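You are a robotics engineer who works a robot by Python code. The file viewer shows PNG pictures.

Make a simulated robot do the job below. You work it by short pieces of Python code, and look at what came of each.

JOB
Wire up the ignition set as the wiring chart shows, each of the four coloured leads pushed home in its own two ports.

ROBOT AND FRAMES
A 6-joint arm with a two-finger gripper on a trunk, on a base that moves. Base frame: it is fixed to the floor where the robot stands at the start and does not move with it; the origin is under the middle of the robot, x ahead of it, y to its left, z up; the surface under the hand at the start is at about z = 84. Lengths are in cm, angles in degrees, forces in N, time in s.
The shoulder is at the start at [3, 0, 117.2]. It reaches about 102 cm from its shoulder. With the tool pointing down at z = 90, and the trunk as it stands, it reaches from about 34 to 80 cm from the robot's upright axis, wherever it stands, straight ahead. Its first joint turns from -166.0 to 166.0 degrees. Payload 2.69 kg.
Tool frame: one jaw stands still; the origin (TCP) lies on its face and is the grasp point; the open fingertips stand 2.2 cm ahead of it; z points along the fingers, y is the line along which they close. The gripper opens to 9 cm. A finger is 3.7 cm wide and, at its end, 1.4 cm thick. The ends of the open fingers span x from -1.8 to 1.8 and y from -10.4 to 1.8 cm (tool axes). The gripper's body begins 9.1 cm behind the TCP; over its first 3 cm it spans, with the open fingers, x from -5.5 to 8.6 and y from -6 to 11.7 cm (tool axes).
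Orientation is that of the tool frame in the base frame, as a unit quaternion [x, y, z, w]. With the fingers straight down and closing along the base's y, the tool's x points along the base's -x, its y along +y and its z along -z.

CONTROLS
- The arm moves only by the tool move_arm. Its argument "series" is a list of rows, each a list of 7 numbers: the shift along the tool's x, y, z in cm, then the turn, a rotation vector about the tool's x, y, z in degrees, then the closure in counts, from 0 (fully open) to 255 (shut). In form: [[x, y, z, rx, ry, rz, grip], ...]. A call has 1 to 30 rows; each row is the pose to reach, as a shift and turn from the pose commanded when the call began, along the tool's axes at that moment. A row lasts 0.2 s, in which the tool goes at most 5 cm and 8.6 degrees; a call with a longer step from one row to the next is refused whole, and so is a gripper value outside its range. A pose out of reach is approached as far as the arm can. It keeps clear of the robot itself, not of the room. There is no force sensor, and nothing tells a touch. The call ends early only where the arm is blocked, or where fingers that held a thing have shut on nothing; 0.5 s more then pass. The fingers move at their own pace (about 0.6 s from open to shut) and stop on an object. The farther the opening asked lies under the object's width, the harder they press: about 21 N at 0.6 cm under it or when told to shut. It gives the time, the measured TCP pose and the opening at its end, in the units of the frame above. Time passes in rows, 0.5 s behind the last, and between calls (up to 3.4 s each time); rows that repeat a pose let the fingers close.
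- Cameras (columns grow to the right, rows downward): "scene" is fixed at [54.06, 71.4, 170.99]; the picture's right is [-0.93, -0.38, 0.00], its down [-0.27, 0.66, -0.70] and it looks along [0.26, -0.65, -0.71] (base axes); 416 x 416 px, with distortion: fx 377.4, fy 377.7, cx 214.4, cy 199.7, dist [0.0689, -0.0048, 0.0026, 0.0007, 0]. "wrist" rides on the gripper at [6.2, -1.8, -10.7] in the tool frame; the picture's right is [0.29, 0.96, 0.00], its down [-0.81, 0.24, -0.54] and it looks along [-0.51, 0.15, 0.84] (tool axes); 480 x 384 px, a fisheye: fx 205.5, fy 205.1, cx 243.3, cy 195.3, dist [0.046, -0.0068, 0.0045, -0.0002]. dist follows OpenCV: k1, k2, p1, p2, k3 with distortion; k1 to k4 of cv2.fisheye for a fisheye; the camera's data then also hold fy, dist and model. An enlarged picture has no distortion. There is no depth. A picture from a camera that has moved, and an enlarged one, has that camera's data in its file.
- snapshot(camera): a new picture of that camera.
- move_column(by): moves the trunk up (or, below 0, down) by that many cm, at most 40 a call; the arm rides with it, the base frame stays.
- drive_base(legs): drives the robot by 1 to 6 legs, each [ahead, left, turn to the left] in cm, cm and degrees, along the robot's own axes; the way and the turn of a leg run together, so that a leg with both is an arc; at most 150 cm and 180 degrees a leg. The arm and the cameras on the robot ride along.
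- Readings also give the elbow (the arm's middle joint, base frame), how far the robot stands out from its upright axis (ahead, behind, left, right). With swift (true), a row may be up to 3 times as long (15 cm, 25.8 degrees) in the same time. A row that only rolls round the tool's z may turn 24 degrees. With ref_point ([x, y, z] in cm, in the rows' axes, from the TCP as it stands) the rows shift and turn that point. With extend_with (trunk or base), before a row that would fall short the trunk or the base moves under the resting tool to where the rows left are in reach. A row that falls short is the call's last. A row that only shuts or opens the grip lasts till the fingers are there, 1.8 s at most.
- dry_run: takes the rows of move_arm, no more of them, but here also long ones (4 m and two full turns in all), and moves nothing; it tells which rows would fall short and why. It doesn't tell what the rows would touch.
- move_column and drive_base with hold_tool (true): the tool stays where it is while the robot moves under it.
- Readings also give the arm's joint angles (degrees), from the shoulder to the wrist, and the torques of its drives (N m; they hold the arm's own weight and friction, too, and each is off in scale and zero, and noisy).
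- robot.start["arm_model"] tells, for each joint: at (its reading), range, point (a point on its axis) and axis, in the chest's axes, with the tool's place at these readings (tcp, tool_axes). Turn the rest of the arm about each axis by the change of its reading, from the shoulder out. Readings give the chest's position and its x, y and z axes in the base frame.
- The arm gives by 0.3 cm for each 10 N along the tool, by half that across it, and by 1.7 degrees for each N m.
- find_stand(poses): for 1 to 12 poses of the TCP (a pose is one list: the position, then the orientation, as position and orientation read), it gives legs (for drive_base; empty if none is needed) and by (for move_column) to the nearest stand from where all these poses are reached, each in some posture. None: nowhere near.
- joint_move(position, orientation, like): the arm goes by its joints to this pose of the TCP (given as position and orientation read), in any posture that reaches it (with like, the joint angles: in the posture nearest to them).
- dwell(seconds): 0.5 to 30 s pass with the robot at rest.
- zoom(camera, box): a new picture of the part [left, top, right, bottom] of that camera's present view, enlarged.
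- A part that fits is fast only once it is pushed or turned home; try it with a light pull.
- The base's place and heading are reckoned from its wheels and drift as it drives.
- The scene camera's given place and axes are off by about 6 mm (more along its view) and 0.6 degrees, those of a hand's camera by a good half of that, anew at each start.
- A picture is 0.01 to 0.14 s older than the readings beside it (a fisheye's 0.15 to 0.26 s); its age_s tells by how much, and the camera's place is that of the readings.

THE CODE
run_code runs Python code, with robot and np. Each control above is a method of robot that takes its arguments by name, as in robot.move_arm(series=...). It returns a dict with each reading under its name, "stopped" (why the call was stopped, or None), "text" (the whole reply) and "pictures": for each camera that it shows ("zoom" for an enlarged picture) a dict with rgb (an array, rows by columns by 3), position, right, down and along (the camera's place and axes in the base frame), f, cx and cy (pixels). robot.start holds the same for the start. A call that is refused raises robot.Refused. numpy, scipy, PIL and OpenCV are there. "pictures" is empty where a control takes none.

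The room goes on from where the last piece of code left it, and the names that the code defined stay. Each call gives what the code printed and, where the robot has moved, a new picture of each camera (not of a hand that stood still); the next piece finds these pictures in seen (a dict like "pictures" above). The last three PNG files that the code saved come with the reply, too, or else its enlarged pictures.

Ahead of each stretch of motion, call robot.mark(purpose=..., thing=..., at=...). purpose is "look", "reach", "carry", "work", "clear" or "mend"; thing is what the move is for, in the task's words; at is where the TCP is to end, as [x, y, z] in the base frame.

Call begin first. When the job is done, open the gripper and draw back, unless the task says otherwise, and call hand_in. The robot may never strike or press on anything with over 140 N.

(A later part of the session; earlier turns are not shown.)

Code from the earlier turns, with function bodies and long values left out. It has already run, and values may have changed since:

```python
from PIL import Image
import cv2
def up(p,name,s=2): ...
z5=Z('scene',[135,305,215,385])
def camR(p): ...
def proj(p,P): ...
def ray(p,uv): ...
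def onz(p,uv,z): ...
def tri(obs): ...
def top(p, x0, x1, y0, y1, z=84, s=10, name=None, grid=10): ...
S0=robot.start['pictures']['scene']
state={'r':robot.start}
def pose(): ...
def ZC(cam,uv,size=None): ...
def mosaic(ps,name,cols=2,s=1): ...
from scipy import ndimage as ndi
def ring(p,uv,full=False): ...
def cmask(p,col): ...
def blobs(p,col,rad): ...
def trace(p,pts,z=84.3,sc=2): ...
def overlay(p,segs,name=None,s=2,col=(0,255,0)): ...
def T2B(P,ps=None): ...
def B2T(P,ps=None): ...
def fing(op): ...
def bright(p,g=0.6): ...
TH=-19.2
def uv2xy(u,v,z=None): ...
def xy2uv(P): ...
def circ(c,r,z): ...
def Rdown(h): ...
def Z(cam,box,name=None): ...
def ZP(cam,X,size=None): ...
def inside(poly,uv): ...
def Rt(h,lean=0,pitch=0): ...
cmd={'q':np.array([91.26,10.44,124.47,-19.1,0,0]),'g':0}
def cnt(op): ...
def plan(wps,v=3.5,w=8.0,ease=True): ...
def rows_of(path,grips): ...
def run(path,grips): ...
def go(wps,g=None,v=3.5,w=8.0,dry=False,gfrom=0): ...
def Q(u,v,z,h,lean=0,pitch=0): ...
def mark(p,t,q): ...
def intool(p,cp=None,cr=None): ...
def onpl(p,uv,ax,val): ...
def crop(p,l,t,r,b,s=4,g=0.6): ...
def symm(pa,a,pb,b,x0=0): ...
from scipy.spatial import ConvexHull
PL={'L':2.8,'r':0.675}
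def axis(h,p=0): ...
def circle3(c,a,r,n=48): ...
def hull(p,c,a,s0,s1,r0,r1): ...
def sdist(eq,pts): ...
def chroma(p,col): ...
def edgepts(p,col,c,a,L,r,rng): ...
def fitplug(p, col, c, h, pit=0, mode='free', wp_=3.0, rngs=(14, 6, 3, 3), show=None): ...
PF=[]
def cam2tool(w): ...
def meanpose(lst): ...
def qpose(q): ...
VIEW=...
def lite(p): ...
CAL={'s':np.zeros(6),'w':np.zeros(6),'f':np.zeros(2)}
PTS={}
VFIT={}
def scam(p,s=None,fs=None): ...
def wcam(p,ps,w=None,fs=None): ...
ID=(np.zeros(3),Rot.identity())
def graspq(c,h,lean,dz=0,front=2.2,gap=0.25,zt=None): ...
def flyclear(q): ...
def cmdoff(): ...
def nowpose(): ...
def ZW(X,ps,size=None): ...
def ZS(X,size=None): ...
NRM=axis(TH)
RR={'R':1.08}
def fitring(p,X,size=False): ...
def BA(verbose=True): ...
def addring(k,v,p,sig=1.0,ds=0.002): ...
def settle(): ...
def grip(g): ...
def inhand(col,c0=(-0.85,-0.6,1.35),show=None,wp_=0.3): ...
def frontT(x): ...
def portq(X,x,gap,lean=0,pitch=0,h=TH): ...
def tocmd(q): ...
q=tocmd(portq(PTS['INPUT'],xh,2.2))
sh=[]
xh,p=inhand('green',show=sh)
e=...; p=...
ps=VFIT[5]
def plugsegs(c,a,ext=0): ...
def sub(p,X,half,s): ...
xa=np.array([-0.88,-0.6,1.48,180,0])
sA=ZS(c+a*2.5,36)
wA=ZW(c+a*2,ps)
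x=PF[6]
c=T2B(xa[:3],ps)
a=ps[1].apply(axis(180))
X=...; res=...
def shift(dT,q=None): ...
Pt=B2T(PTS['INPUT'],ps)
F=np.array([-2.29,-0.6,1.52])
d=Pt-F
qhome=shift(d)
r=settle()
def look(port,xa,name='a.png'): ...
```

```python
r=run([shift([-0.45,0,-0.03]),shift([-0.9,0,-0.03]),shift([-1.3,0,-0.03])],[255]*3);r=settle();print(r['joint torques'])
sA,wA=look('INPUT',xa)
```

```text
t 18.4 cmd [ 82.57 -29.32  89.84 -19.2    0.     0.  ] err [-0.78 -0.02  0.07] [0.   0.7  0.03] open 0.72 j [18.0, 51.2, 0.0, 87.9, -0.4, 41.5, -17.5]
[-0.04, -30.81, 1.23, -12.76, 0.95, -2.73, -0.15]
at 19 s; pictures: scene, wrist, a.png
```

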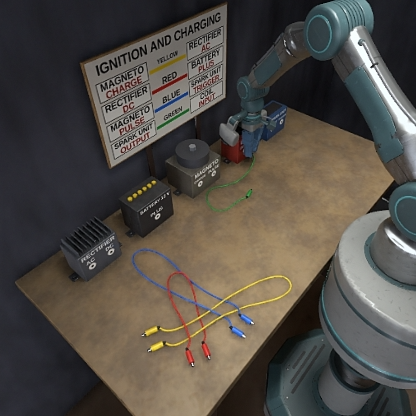

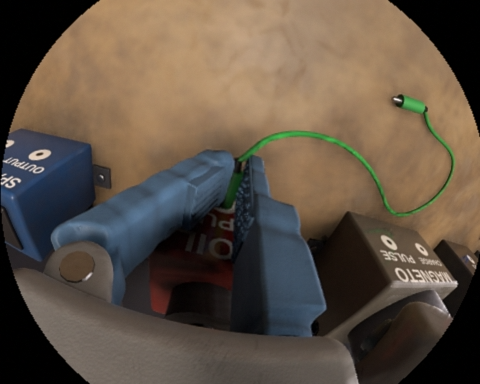

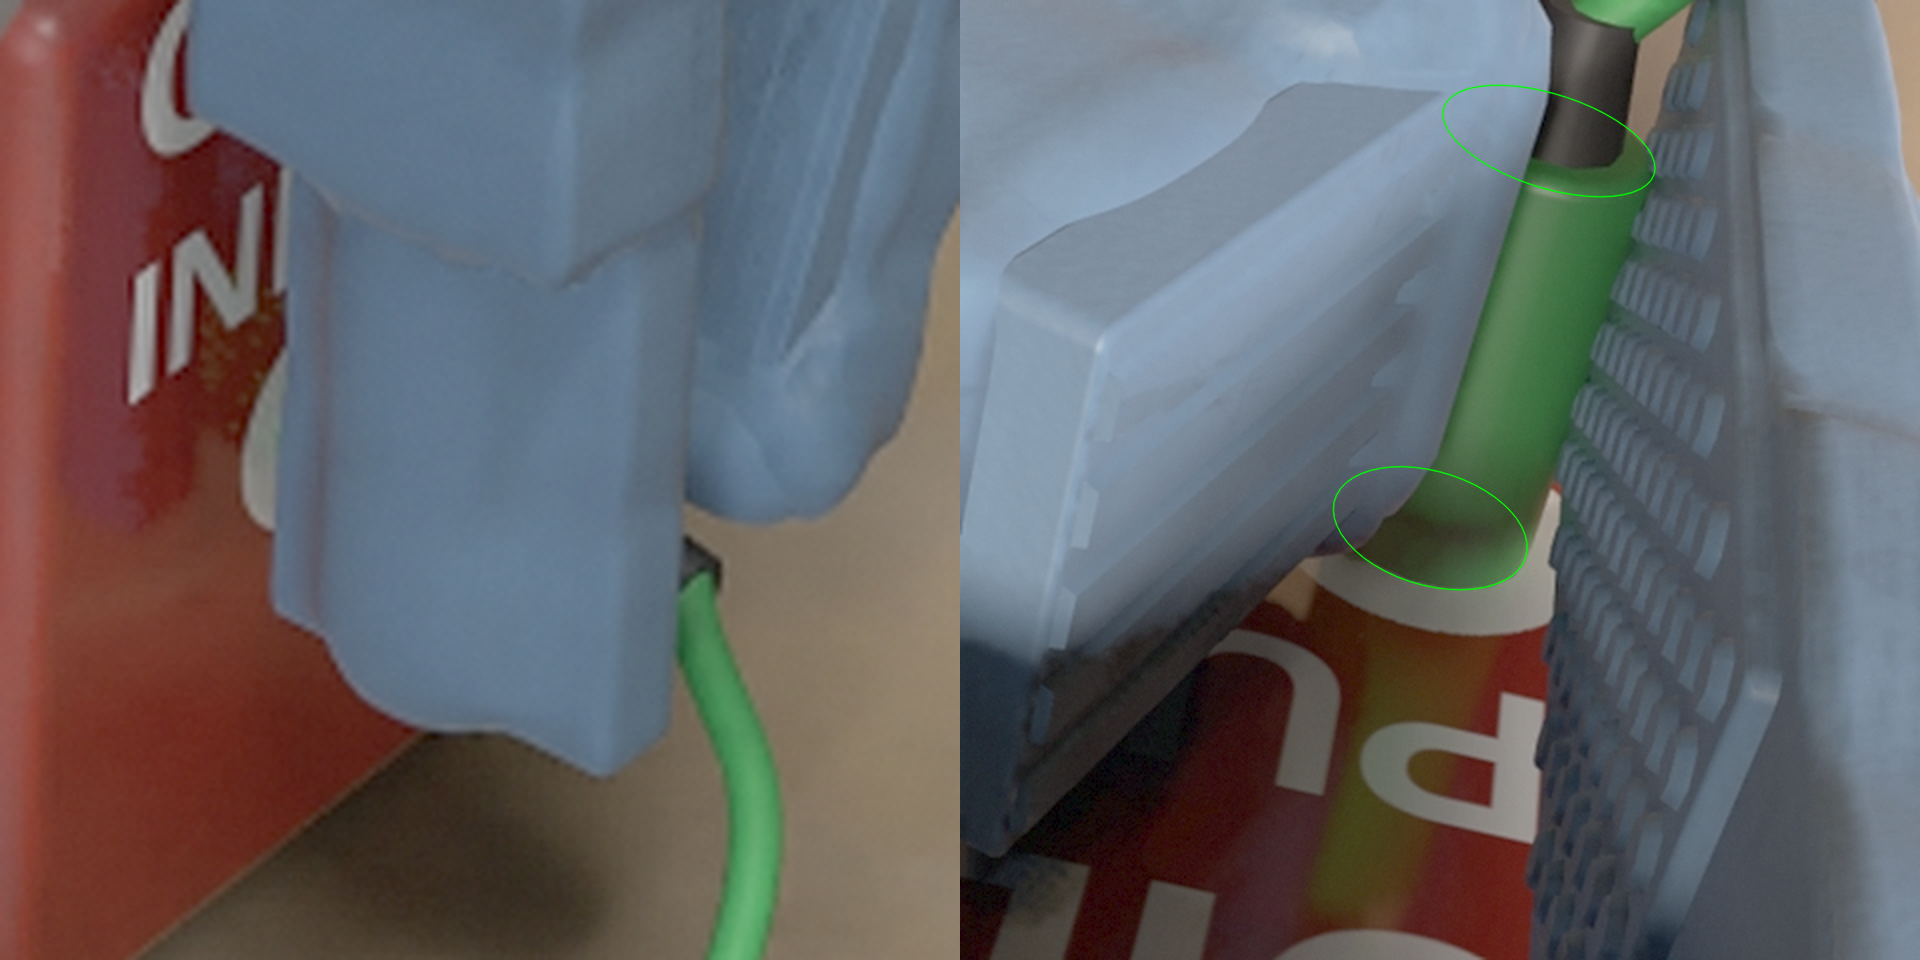

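```python
def gapmeas(xa,verbose=True):
    p=wcam(ZC('wrist',(228,208)),ID);a=axis(xa[3],xa[4]);F=frontT(xa)
    g=ndi.gaussian_filter(p['rgb'].astype(float).min(2),1.0);out=[]
    for ang in(-25,-12,0,12,25):
        e=np.array([0,np.sin(np.radians(ang)),-np.cos(np.radians(ang))])
        rr=np.arange(0.2,2.4,.004);uv=proj(p,F+rr[:,None]*e);v=ndi.map_coordinates(g,[uv[:,1],uv[:,0]],order=3);gr=ndi.gaussian_filter1d(np.gradient(v),3)
        i=np.argmax(np.where(rr<0.85,gr,-9));j=np.argmin(np.where((rr>rr[i])&(rr<1.5),gr,9));out.append((rr[i],rr[j]))
    out=np.array(out);wd=np.median(out[:,1]-out[:,0]);k=(F[2]-1-p['position'][2])/(p['position'][0]-F[0])
    gp=(wd-(RR['R']-PL['r']))/k
    if verbose: print('edges',out.round(2).tolist(),'gap',round(gp,3))
    return gp
gapmeas(xa)
```

```text
edges [[0.6, 1.03], [0.6, 1.03], [0.6, 1.03], [0.61, 1.03], [0.6, 1.03]] gap -0.012
at 19 s; pictures: 122_zoom.png
```

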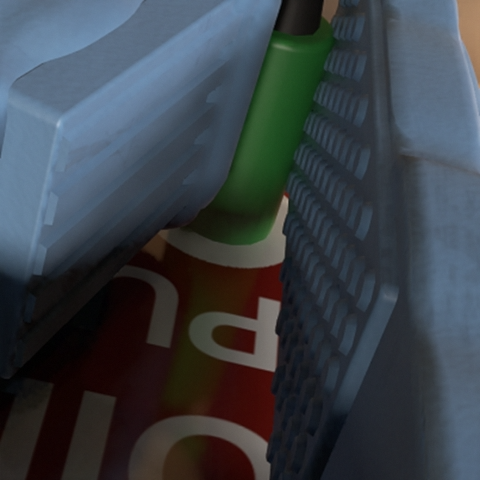

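```python
r=run([shift([0.33,0,0])],[255]);r=settle();print(r['joint torques']);gapmeas(xa)
```

```text
t 19.4 cmd [ 82.25 -29.21  89.84 -19.2    0.     0.  ] err [-0.47 -0.13  0.06] [0.21 0.55 0.03] open 0.72 j [18.0, 51.0, 0.0, 88.3, -0.4, 41.0, -17.7]
[1.2, -30.43, 1.46, -9.9, 0.46, -1.29, -0.02]
edges [[0.6, 1.04], [0.6, 1.04], [0.6, 1.03], [0.61, 1.04], [0.61, 1.03]] gap -0.009
at 20 s; pictures: scene, wrist, 127_zoom.png
```

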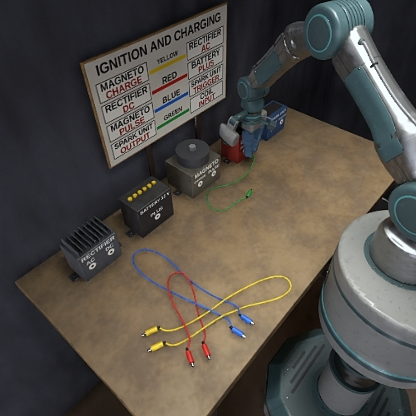

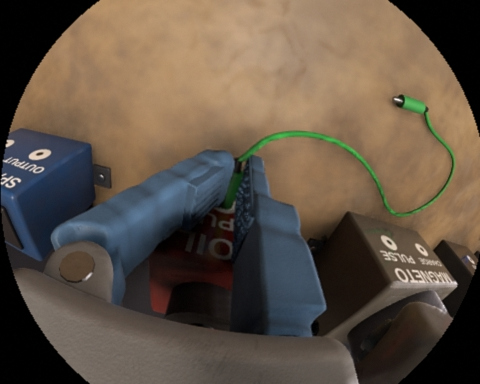

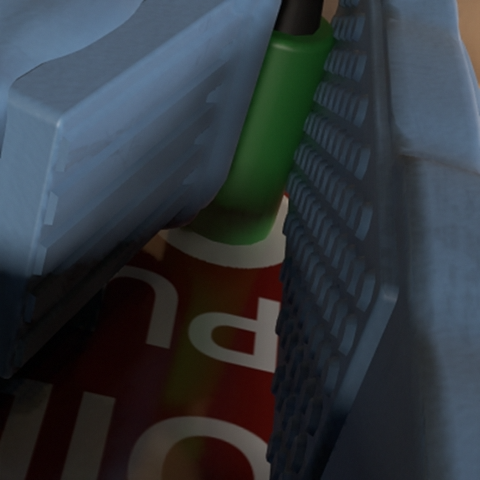

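```python
r=run([shift([0.40,0,0])],[255]);r=settle();print(r['joint torques']);gapmeas(xa)
# locate the other green plug meanwhile
def findplug(col,uv,h,show=None,z=None):
    p=scam(ZC('scene',uv,36));m=blobs(p,col,21);c0=proj(p,onz(scam(S0),uv,CAL['zp']))[0]
    b=min(m,key=lambda b:np.linalg.norm(b[0]-c0))
    x,e,n=fitplug(p,col,onz(p,b[0],CAL['zp'] if z is None else z),h,mode='z',show=show,rngs=(14,8,4,3));print('scene',xy2uv(x[:3]).round(2),x[3].round(1),round(e,2),n);return x
def wristplug(col,x,ps,show=None,mode='free'):
    p=ZW(x[:3],ps);x,e,n=fitplug(p,col,x[:3],x[3],mode=mode,show=show,rngs=(24,12,5,3));print('wrist',xy2uv(x[:3]).round(2),x[3:5].round(1),round(e,2),n);return x
sh=[];xs=findplug('green',(248,193),-85,sh);xw=wristplug('green',xs,nowpose(),sh,'z');sh.append(Z('scene',[190,130,290,230])['rgb']);mosaic(sh,'a.png',cols=3)
```

```text
t 20.3 cmd [ 81.88 -29.08  89.84 -19.2    0.     0.  ] err [-0.1  -0.26  0.05] [ 0.04  0.23 -0.2 ] open 0.72 j [18.1, 50.6, 0.0, 88.9, -0.3, 40.4, -17.9]
[3.82, -29.13, 2.0, -5.53, 0.15, 0.64, -0.01]
edges [[0.61, 1.04], [0.61, 1.04], [0.6, 1.04], [0.61, 1.04], [0.61, 1.04]] gap -0.006
scene [76.64 11.97 84.43] -94.7 0.15 95
wrist [76.52 12.06 84.43] [-94.9   0. ] 0.13 89
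at 21 s; pictures: scene, wrist, a.png
```

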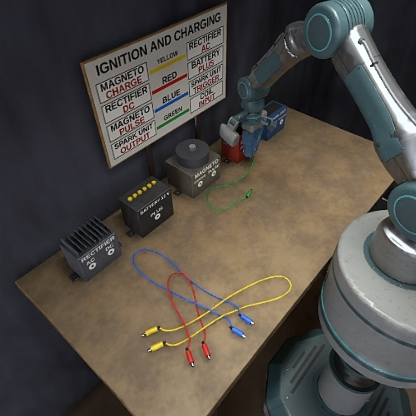

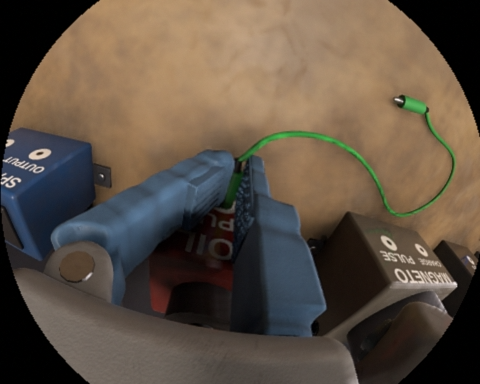

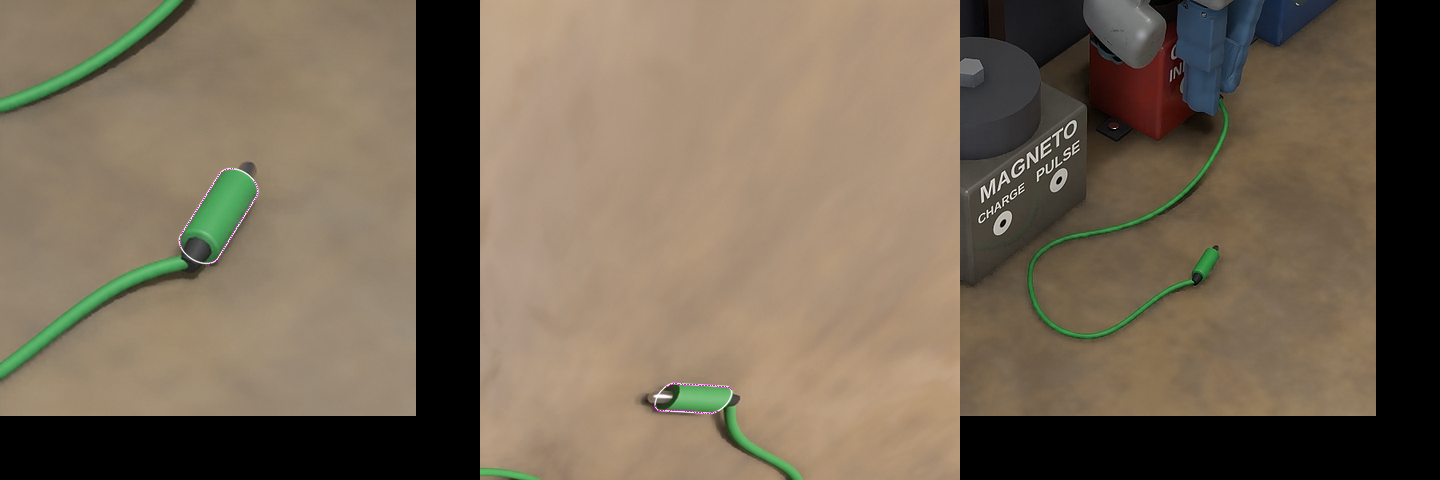

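```python
OP=cnt(1.95)
def release_rows():
    return [cmd['q'].copy(),shift([0.05,0.25,-0.3])],[OP,OP]
def release_go(wps,thing,v=3.8,w=8.2,dry=False):
    q0=cmd['q'].copy();p0,g0=release_rows();up1=shift([0.6,0.3,-2.6])
    cmd['q']=p0[-1];path=plan([up1]+wps,v,w);cmd['q']=q0
    if dry:
        idx=np.unique(np.linspace(0,len(path)-1,min(30,len(path))).round().astype(int))
        print(len(path),robot.dry_run(series=rows_of(path[idx],[OP]*len(idx)))['text']);return
    mark('clear',thing,up1);run(p0+[shift([0.25,0.3,-1.3]),up1],g0+[OP,OP])
qg=tocmd(graspq((xs[:3]+xw[:3])/2,-94.8,-15));print(qg,flyclear(qg))
qa=qg.copy();qa[2]+=2.2
release_go([qa],'green lead')
mark('reach','green lead',qg)
r=go([Q(81,5,93.5,-50,-7),Q(77.3,12,91,-88,-14),qa]);settle();ps=nowpose()
sh=[];xw=wristplug('green',xw,ps,sh);print(B2T(xw[:3],ps));sh.append(ZS(PTS['INPUT']-2*NRM,36)['rgb']);mosaic(sh,'a.png',s=1.5)
```

```text
[ 77.20101867 -12.9758004   85.89633522 -94.8        -15.           0.        ] 4.632191455656155
t 23.0 cmd [ 81.41 -28.6   92.44 -19.2    0.     0.  ] err [-0.35 -0.12 -0.02] [ 0.04  0.23 -0.2 ] open 1.91 j [18.0, 47.1, 0.0, 91.2, -0.2, 41.7, -17.9]
t 26.4 cmd [ 77.2  -12.98  88.1  -94.8  -15.     0.  ] err [-0.14  0.01  0.13] [ 0.28  0.25 -0.27] open 1.91 j [9.2, 39.0, 0.0, 124.5, 64.8, 6.6, 2.3]
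wrist [77.02 11.62 83.58] [-94.9  -0. ] 0.12 85
[-1.36313112 -1.42909088  4.39363411]
at 27 s; pictures: scene, wrist, a.png
```

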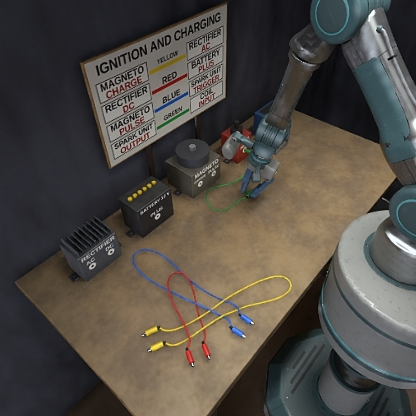

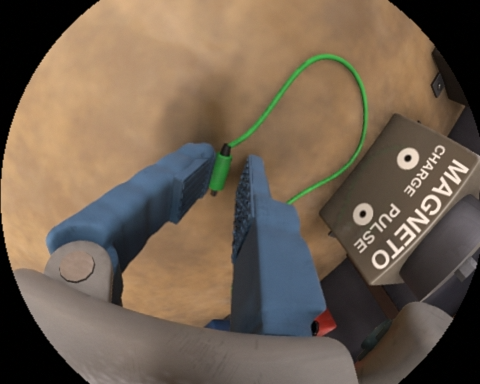

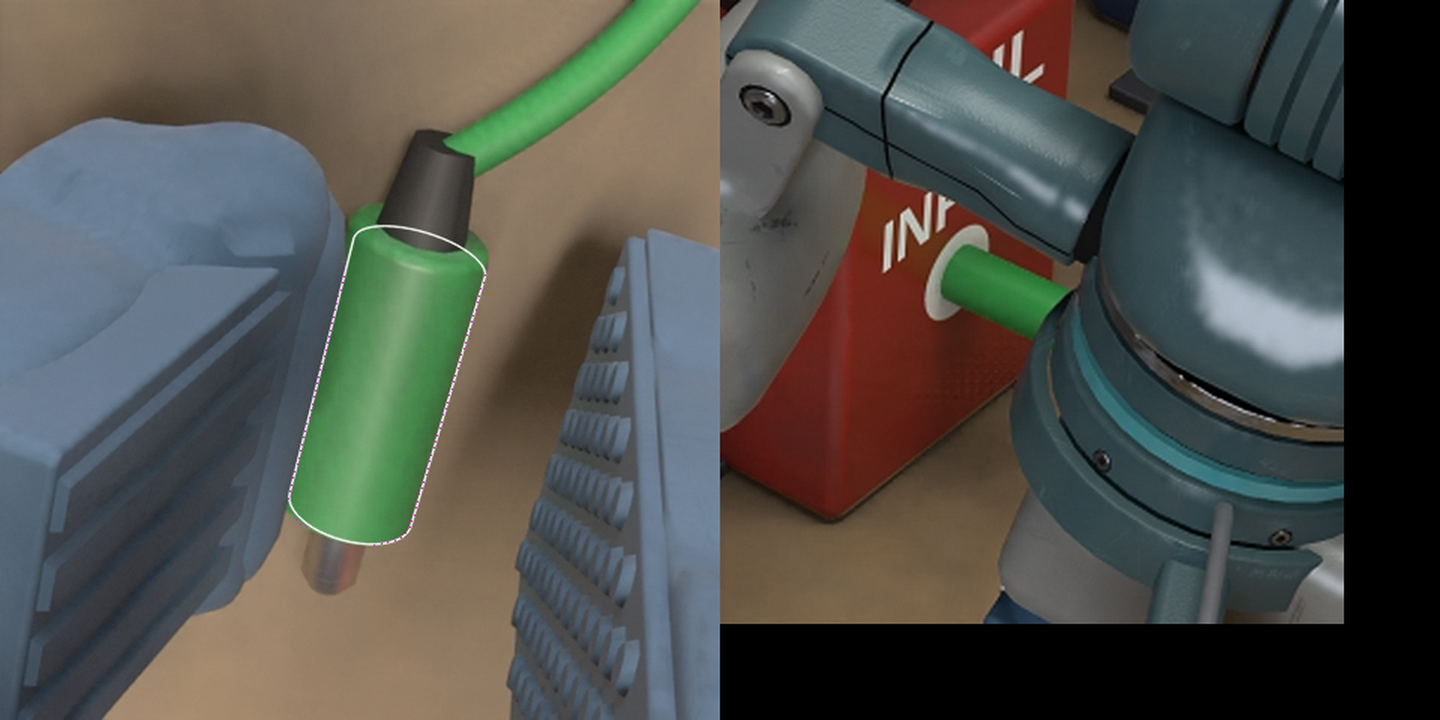

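```python
_edgepts=edgepts
OCC={'on':True}
def edgepts(p,col,c,a,L,r,rng):
    pts=_edgepts(p,col,c,a,L,r,rng)
    if p.get('cam')=='wrist' and OCC['on']:
        pt=wcam(dict(p,f=p['f']/(1+CAL['f'][1]/100)),ID);op=state['r']['opening']
        y=-(op+0.7);z=-8.3+np.sqrt(9.57**2-(4.7+y)**2)
        e1=hull(pt,np.array([0,y,z]),np.array([1.,0,0]),-1.9,1.9,.78,.78)[1]
        uv=proj(pt,[[x,yy,zz] for x in(-1.6,1.6) for yy in(-0.03,1) for zz in(-4,2.25)]);e2=ConvexHull(uv).equations
        keep=sdist(e1,pts)>1
        if op>1.4: keep&=sdist(e2,pts)>1
        pts=pts[keep]
    return pts
VIEW[6]=ps
for k in('CHARGE','PULSE'): print(addring(k,6,ZW(PTS[k],ps)))
sh=[];xw=wristplug('green',xs,ps,sh,'free');print(B2T(xw[:3],ps));xw=wristplug('green',xs,ps,sh,'z');print(B2T(xw[:3],ps));mosaic(sh,'a.png',s=1.5)
BA(False);print(VFIT[6][0]-ps[0])
```

```text
(array([91.32067776, -8.54979549, 88.34474894]), np.float64(0.11597184662198053))
(array([ 89.18653125, -14.80384696,  88.33008834]), np.float64(0.11073758159828004))
wrist [76.64 12.04 84.37] [-95.  -0.] 0.05 49
[-0.8537525  -1.47833005  3.56370807]
wrist [76.61 12.08 84.43] [-95.  -0.] 0.05 48
[-0.81247859 -1.48239046  3.49275693]
scene [-0.68  0.85  0.24 -0.12 -0.22 -0.02] wrist [-0.    0.15  0.    0.33  0.11 -0.06] [0.07 0.05 0.12 0.14 0.15 0.23] f [0.06 0.12] zp,R,r [84.432  1.06   0.616] [0.127 0.004 0.005] rms 0.33
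dres [-0.6  0.9 -0.   0.1 -0.3  0.2  0.2 -0.3 -0.2 -0.3 -0.2 -0.   0.4  0.1  0.1 -0.3 -0.1  0.8 -0.2  0.3]
[-0.02267868 -0.0088886   0.01699942]
at 27 s; pictures: a.png
```

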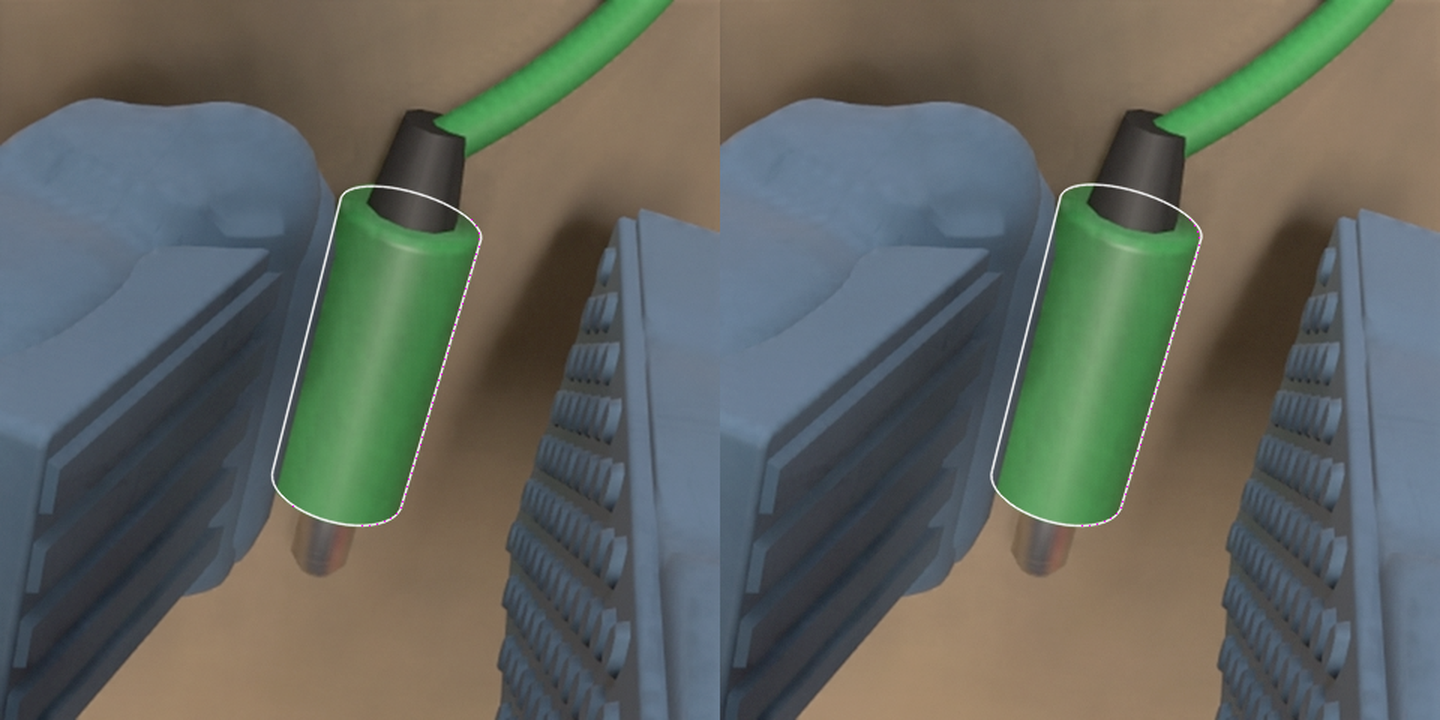

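```python
def descend(xw,ps,col,lean=-15,dz=0.0,h=None):
    h=xw[3] if h is None else h
    h=cmd['q'][3]+((h-cmd['q'][3]+180)%360-180)
    q=graspq(xw[:3],h,lean,dz=dz);q[:3]+=cmd['q'][:3]-ps[0];print('d',(q-cmd['q']).round(2))
    path=list(plan([q],v=1.0));path=path+[q,q];r=run(path,[cmd['g']]*(len(path)-1)+[255]);print(r['joint torques'])
    sh=[];x,p=inhand(col,show=sh,wp_=1.0);ps=nowpose();sh.append(bright(ZS(T2B([0,-1,1],ps),36))['rgb']);mosaic(sh,'a.png',s=1.5);print('plug z',T2B(x[:3],ps)[2]);return x
xh=descend(xw,ps,'green')
```

```text
d [-0.06  0.01 -2.22 -0.18 -0.    0.  ]
t 28.5 cmd [ 77.15 -12.96  85.88 -94.98 -15.     0.  ] err [-0.34 -0.05  0.27] [ 0.36  0.01 -0.15] open 0.7 j [9.1, 42.0, 0.0, 124.2, 88.2, 5.7, -20.8]
[1.52, -19.7, 1.84, -2.95, 0.31, 0.33, -0.04]
in hand [ -0.78  -0.63   1.46 180.27  -0.11] 0.48 45
plug z 84.48614091830837
at 29 s; pictures: scene, wrist, a.png
```

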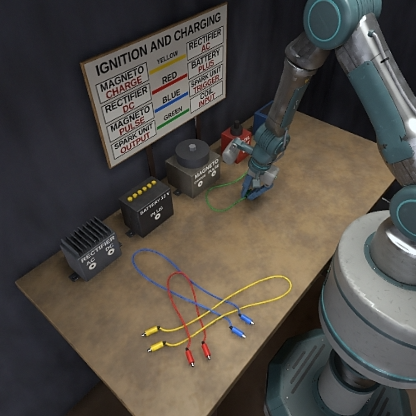

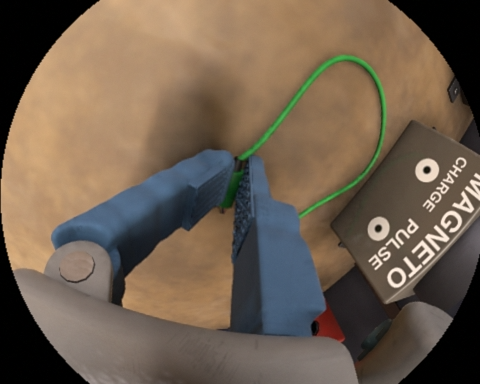

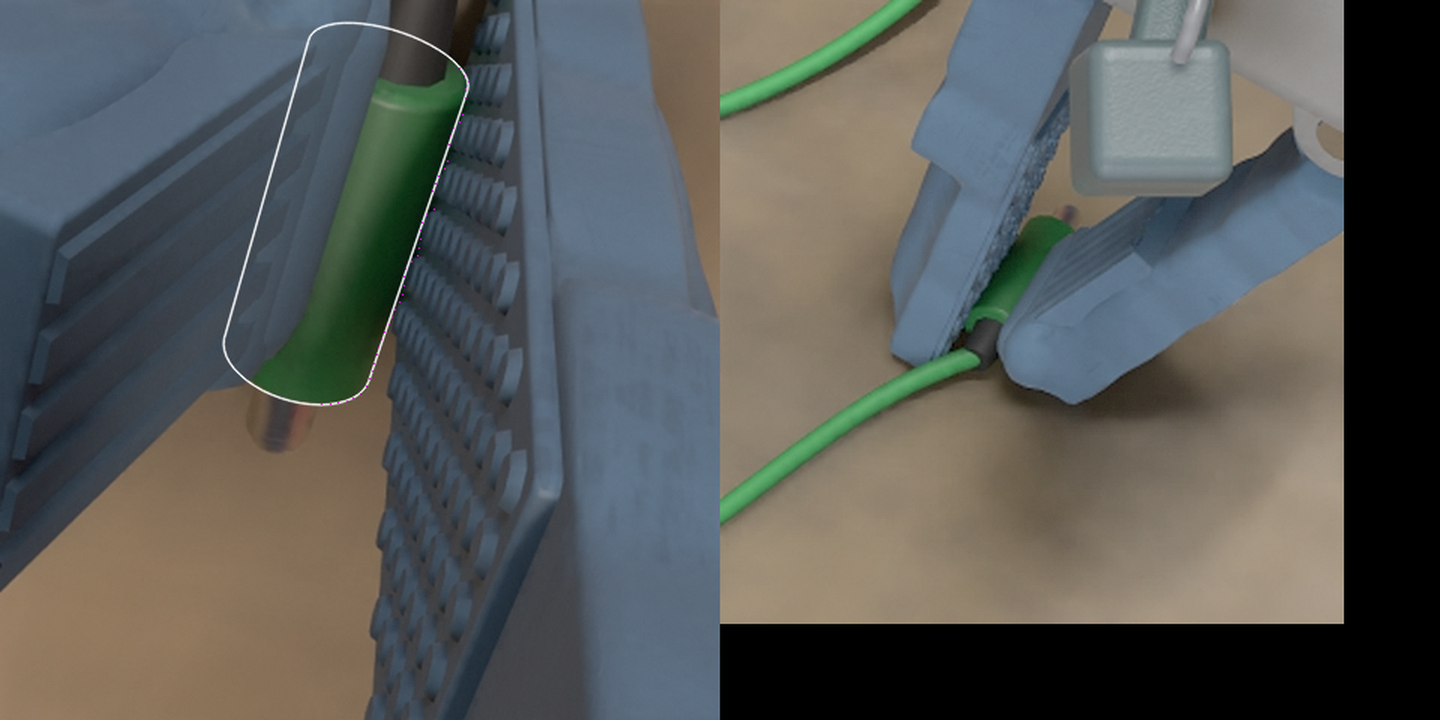

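```python
def inhand_z(col,z=1.52,show=None,x0=-0.85):
    p=wcam(ZC('wrist',(232,200)),ID);x,e,n=fitplug(p,col,(x0,-0.61,z),180,mode='z',show=show,rngs=(20,10,5,3))
    print('in hand',x[:5].round(2),round(e,2),n,'open',state['r']['opening']);return x
xh=inhand_z('green')
def carry(wps,port,xh,thing,v=3.8,w=8.2,dry=False,hh=TH):
    q=tocmd(portq(PTS[port],xh,2.2,h=hh))
    if dry: return go(wps+[q,shift([-2.8,0,0],q)],v=v,w=w,dry=True)
    mark('carry',thing,q);go(wps+[q],v=v,w=w);settle()
def aim(port,col,z=1.52):
    global xh,dA
    v=len(VIEW)+10;VIEW[v]=ps=nowpose();sh=[];xh=inhand_z(col,z,sh,xh[0])
    p=ZW(PTS[port],ps);X,e=addring(port,v,p);dA=B2T(X,ps)-frontT(xh);print(xy2uv(X).round(2),xy2uv(PTS[port]).round(2),round(e,2),'d',dA.round(2))
    ps2=(ps[0]+PTS[port]-X,ps[1]);c=T2B(xh[:3],ps2);a=ps[1].apply(axis(xh[3],xh[4]));sA=ZS(c+a*2.5,36)
    mosaic([np.array(Image.fromarray(sh[0]).resize((720,720),Image.LANCZOS)),overlay(bright(sub(sA,c+a*1,120,0)),plugsegs(c,a)[1:]+[PTS[port][None],circle3(c-a*(PL['L']/2+.8),a,.28)],s=3)],'a.png')
wps=[Q(75.5,12,90,-88,-8),Q(74,0,92,-55,0),Q(78,-14,91.5,-25,0)]
carry(wps,'OUTPUT',xh,'green lead',dry=True)
carry(wps,'OUTPUT',xh,'green lead')
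aim('OUTPUT','green')
```

```text
in hand [ -0.82  -0.61   1.52 180.52  -0.  ] 0.73 46 open 0.7
14 every row is in reach
t 32.5 cmd [ 74.6  -44.31  89.93 -19.2    0.     0.  ] err [-0.23  0.01  0.19] [-0.09  0.13  0.14] open 0.68 j [32.5, 56.3, 0.0, 76.0, 0.1, 47.6, -32.3]
in hand [ -0.8   -0.62   1.52 179.9   -0.  ] 0.32 27 open 0.68
[ 89.21 -18.4   88.46] [ 89.11 -18.15  88.49] 0.19 d [-2.24 -0.33 -0.01]
at 34 s; pictures: scene, wrist, a.png
```

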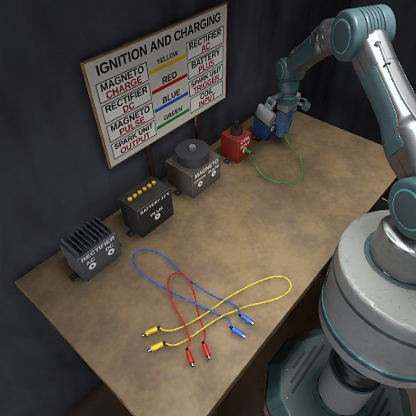

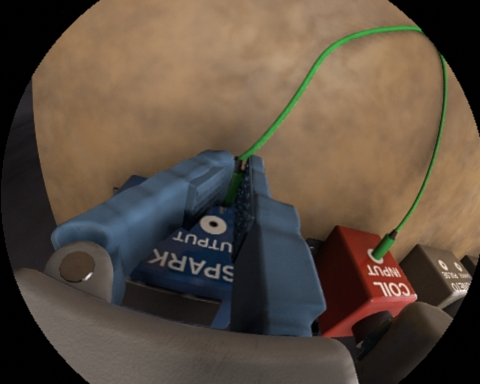

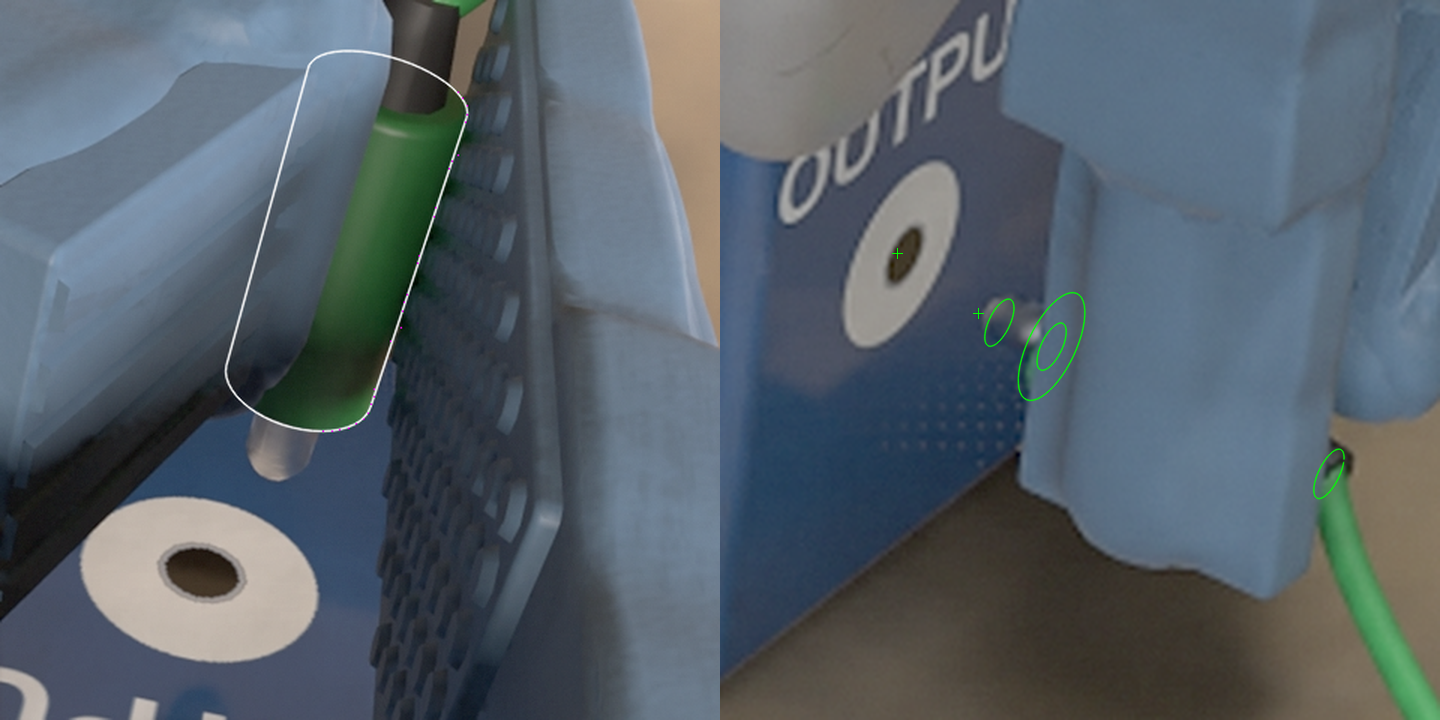

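```python
def push(port,thing,d,extra=0.45):
    global T0
    T0=state['r']['joint torques'];mark('work',thing,shift(d))
    xs_=[-0.45,-0.95,-1.35,(-1.35+d[0]-extra)/2,d[0]-extra]
    r=run([shift([x,d[1],d[2]]) for x in xs_],[255]*len(xs_));r=settle();print(T0,r['joint torques']);gapmeas(xh);look(port,xh)
push('OUTPUT','green lead',np.array([dA[0],dA[1],-0.01]))
```

```text
t 35.1 cmd [ 77.04 -45.51  89.94 -19.2    0.     0.  ] err [-0.57  0.19 -0.01] [-0.15  0.49 -0.09] open 0.68 j [31.5, 59.7, 0.0, 69.0, -0.3, 51.6, -31.2]
[2.15, -30.88, 2.04, -8.5, 0.31, 0.08, -0.09] [-0.77, -33.31, 2.14, -11.56, 1.07, -2.01, -0.07]
edges [[0.71, 1.13], [0.66, 1.14], [0.61, 1.14], [0.61, 1.13], [0.62, 1.12]] gap 0.045
at 36 s; pictures: scene, wrist, a.png
```

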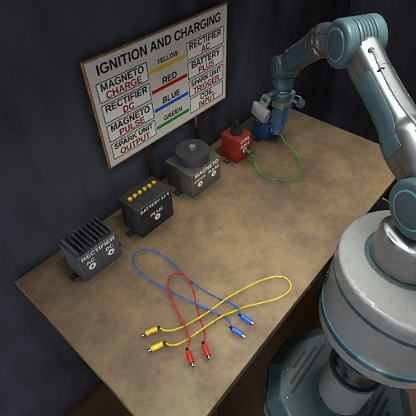

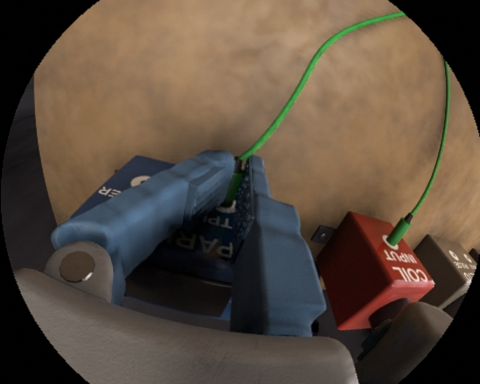

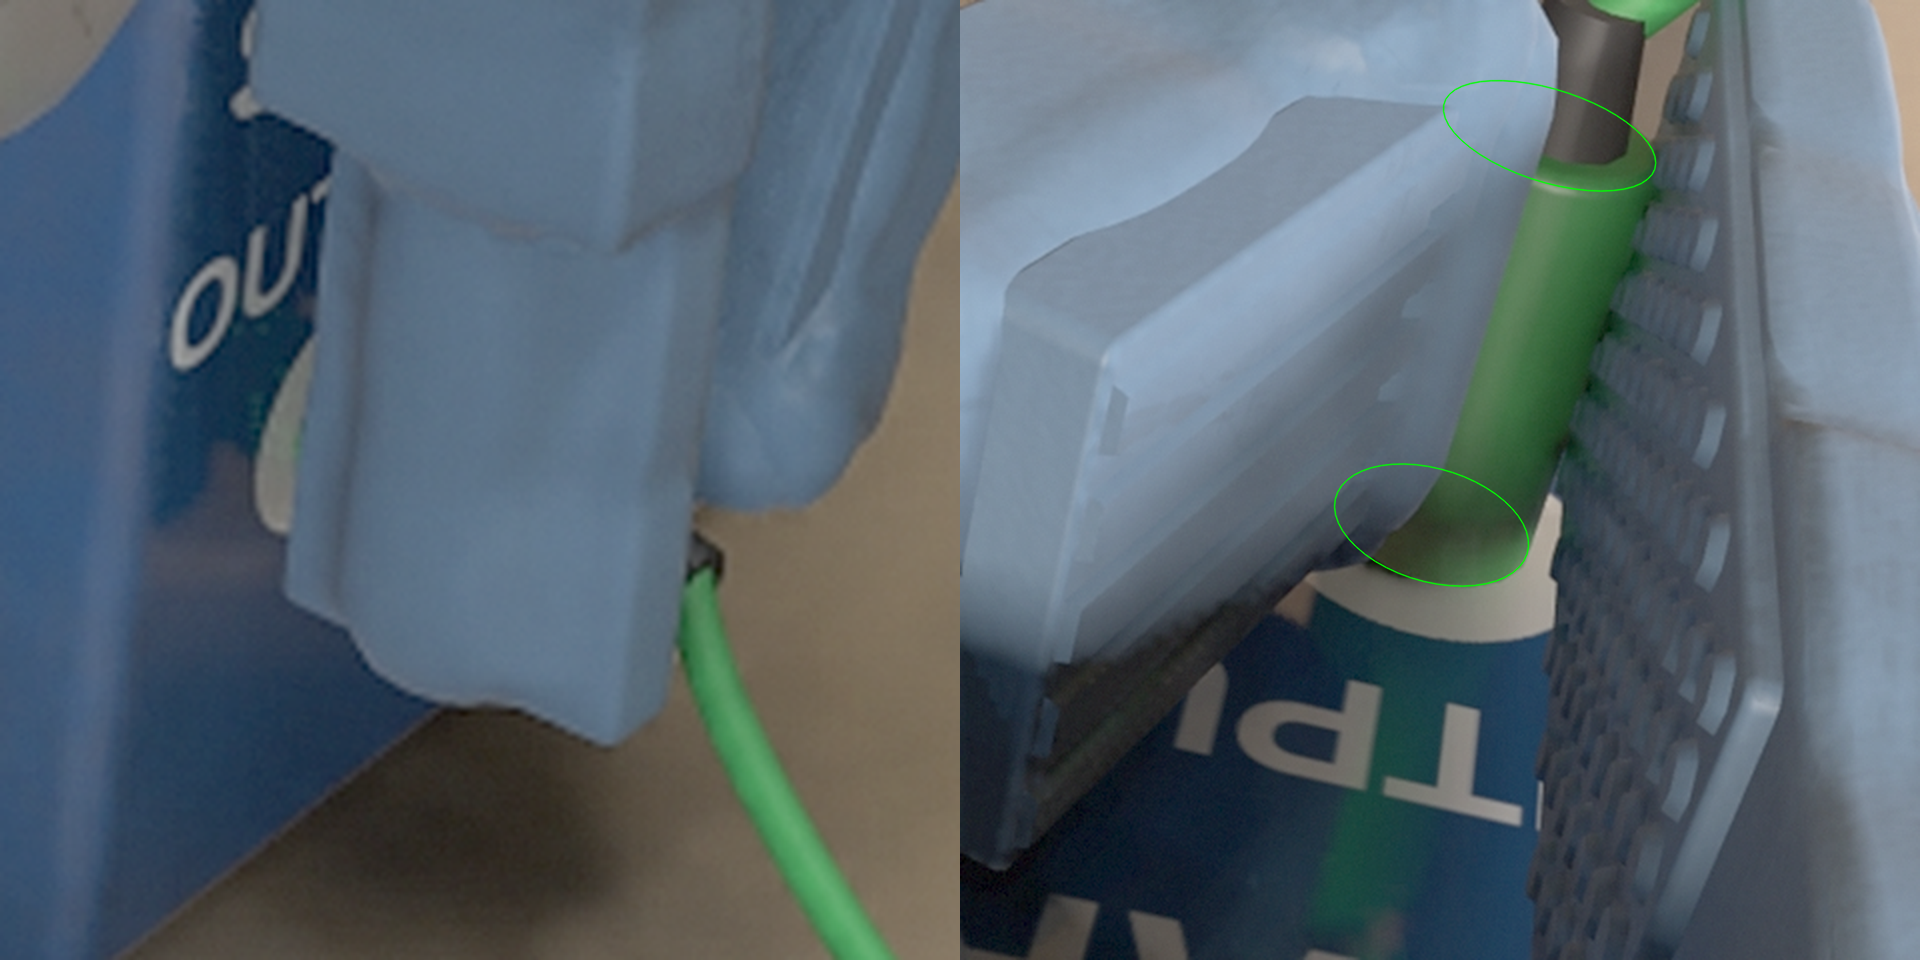

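```python
r=run([shift([-0.25,0,-0.04])],[255]);r=settle();print(r['joint torques']);gapmeas(xh);look('OUTPUT',xh)
```

```text
t 36.1 cmd [ 77.27 -45.59  89.98 -19.2    0.     0.  ] err [-0.8   0.09 -0.1 ] [-0.24  0.62 -0.09] open 0.68 j [31.5, 60.0, 0.0, 68.3, -0.3, 52.2, -31.2]
[-1.76, -33.51, 2.03, -14.9, 1.44, -3.36, -0.08]
edges [[0.59, 1.03], [0.59, 1.03], [0.6, 1.02], [0.6, 1.03], [0.61, 1.04]] gap -0.006
at 37 s; pictures: scene, wrist, a.png
```

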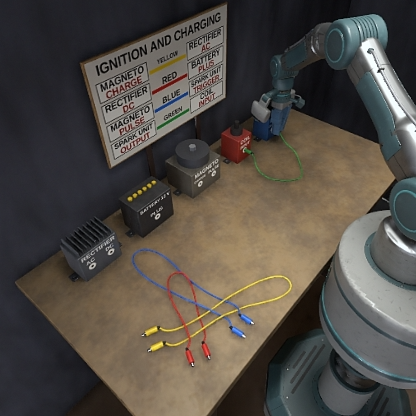

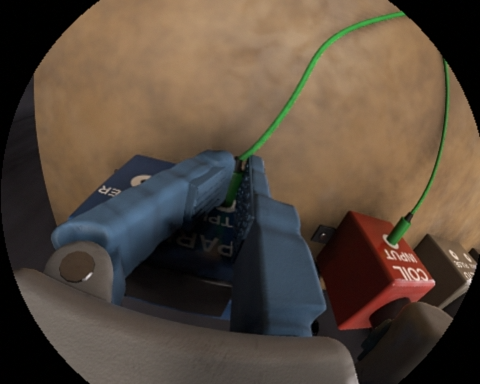

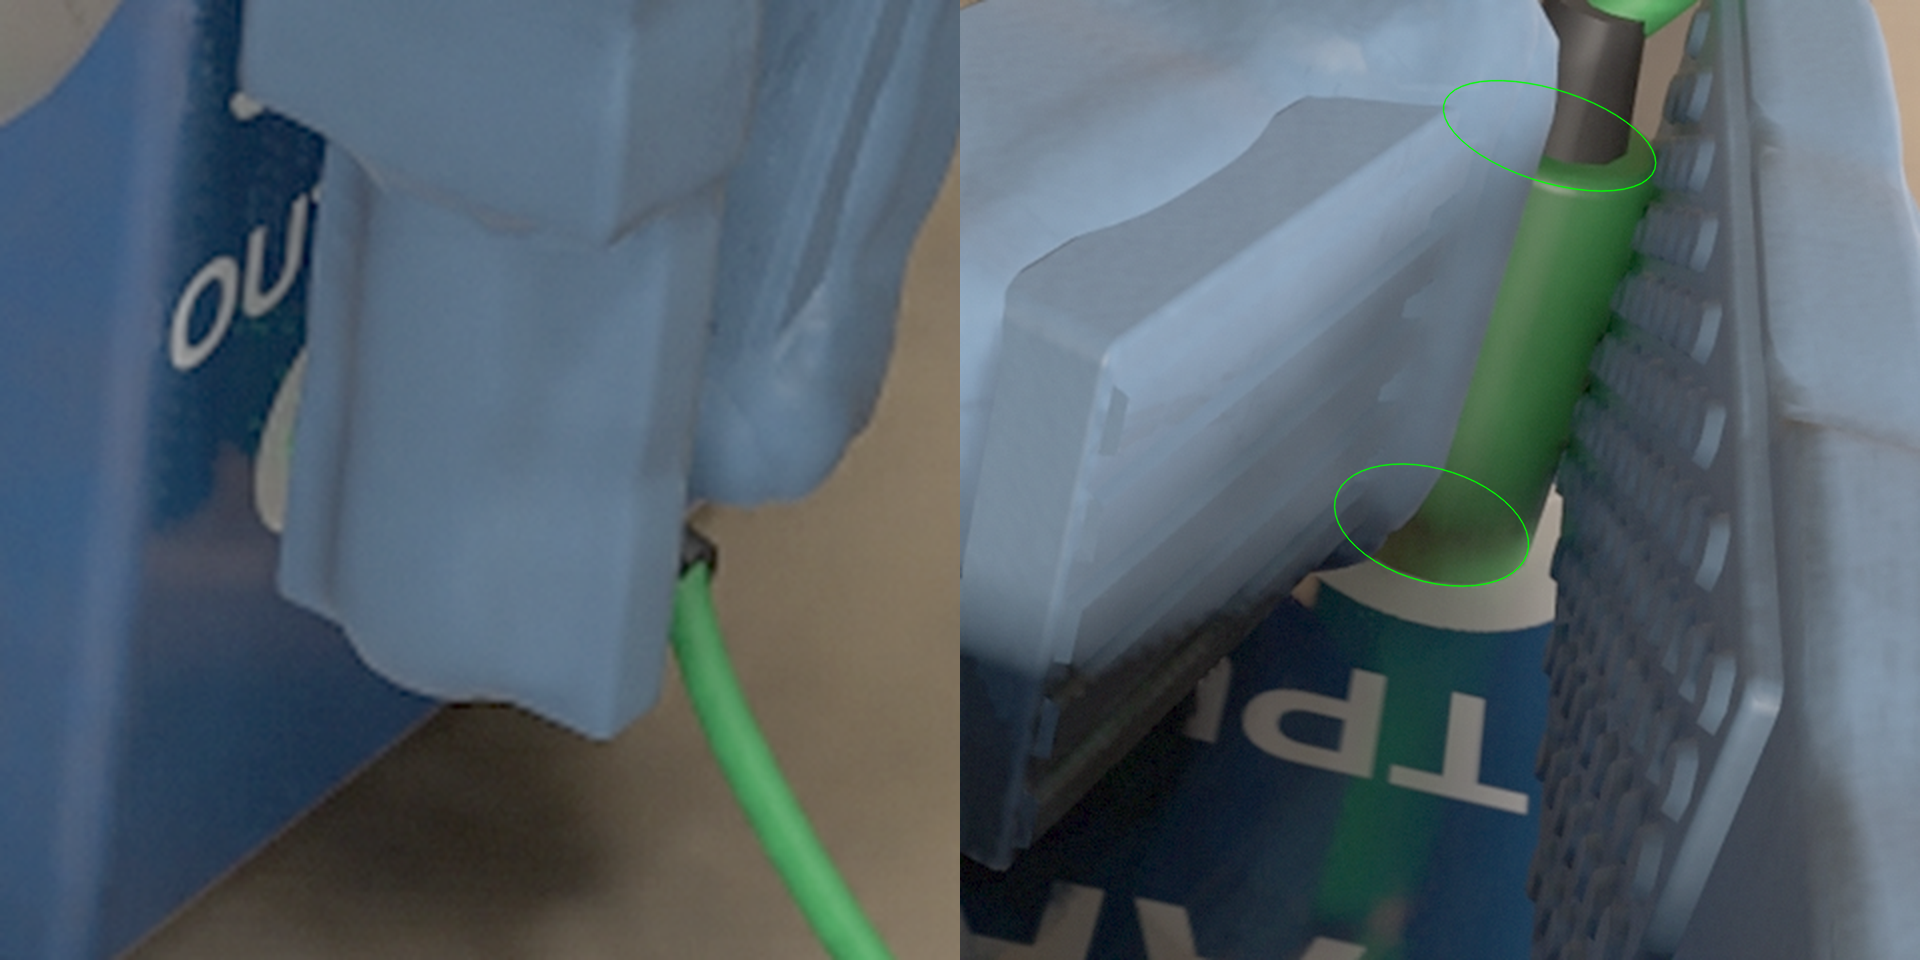

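```python
def pull():
    tq=state['r']['joint torques'][5];d=float(np.clip((0.6-tq)/4.6,0.3,1.1))
    r=run([shift([d/2,0,0]),shift([d,0,0])],[255]*2);r=settle();print(d,r['joint torques']);gapmeas(xh)
pull()
BA(False)
def foot(q,op=1.95):
    ps=qpose(q);return [T2B([[1.6,0,2.2],[1.6,1.5,2.2],[-1.6,1.5,2.2],[-1.6,0,2.2],[1.6,0,2.2]],ps),T2B([[1.85,-op,1.5],[1.85,-op-1.9,1.2],[-1.85,-op-1.9,1.2],[-1.85,-op,1.5],[1.85,-op,1.5]],ps)]
zt=scam(Z('scene',[120,230,300,410]))
overlay(zt,foot(graspq(PTS['r1'],134.3,-15))+foot(graspq(PTS['b2'],166.7,-15)),'a.png')
def topuv(p,u0,u1,v0,v1,z=84.1,s=14,name=None,segs=()):
    us=np.arange(u1,u0,-1/s);vs=np.arange(v1,v0,-1/s);U,V=np.meshgrid(us,vs,indexing='ij');c,sn=np.cos(np.radians(TH)),np.sin(np.radians(TH))
    uv=proj(p,np.stack([(c*U-sn*V).ravel(),(sn*U+c*V).ravel(),np.full(U.size,z)],1)).reshape(U.shape+(2,)).astype(np.float32)
    im=cv2.remap(np.ascontiguousarray(bright(p,.8)['rgb']),uv[...,0],uv[...,1],cv2.INTER_CUBIC)
    for x in np.arange(np.ceil(u0/10)*10,u1,10):
        r=int((u1-x)*s);cv2.line(im,(0,r),(im.shape[1],r),(200,200,200),1);cv2.putText(im,'u%g'%x,(2,r-2),0,0.45,(255,255,255),1)
    for y in np.arange(np.ceil(v0/10)*10,v1,10):
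        cc=int((v1-y)*s);cv2.line(im,(cc,0),(cc,im.shape[0]),(200,200,200),1);cv2.putText(im,'v%g'%y,(cc+2,12),0,0.45,(255,255,255),1)
    for P in segs:
        P=xy2uv(P);cv2.polylines(im,[np.stack([(v1-P[:,1])*s,(u1-P[:,0])*s],1).astype(np.int32)],False,(0,255,0),1)
    if name: Image.fromarray(im).save(name)
    return im
topuv(zt,42,92,22,80,s=16,name='b.png')
zc=ZC('scene',(181,280),36);up(zc,'c.png')
```

```text
t 37.4 cmd [ 76.46 -45.31  89.98 -19.2    0.     0.  ] err [-0.01 -0.18 -0.11] [ 0.13  0.09 -0.2 ] open 0.68 j [31.7, 59.0, 0.0, 70.2, 0.0, 50.4, -31.7]
0.8608695652173913 [6.65, -32.1, 2.39, -6.04, -0.67, 1.3, -0.06]
edges [[0.57, 1.0], [0.56, 1.0], [0.57, 1.0], [0.56, 1.0], [0.57, 1.0]] gap -0.009
scene [-0.74  0.92  0.25 -0.15 -0.21  0.  ] wrist [-0.01  0.16  0.01  0.36  0.11 -0.08] [0.07 0.05 0.12 0.14 0.15 0.2 ] f [0.03 0.09] zp,R,r [84.395  1.061  0.618] [0.122 0.004 0.005] rms 0.33
dres [-0.6  0.9 -0.   0.1 -0.3  0.2  0.2 -0.3 -0.2 -0.3 -0.2 -0.   0.6  0.1  0.1 -0.3 -0.1  0.7 -0.2  0.3  0.1]
at 38 s; pictures: scene, wrist, a.png, b.png, c.png
```

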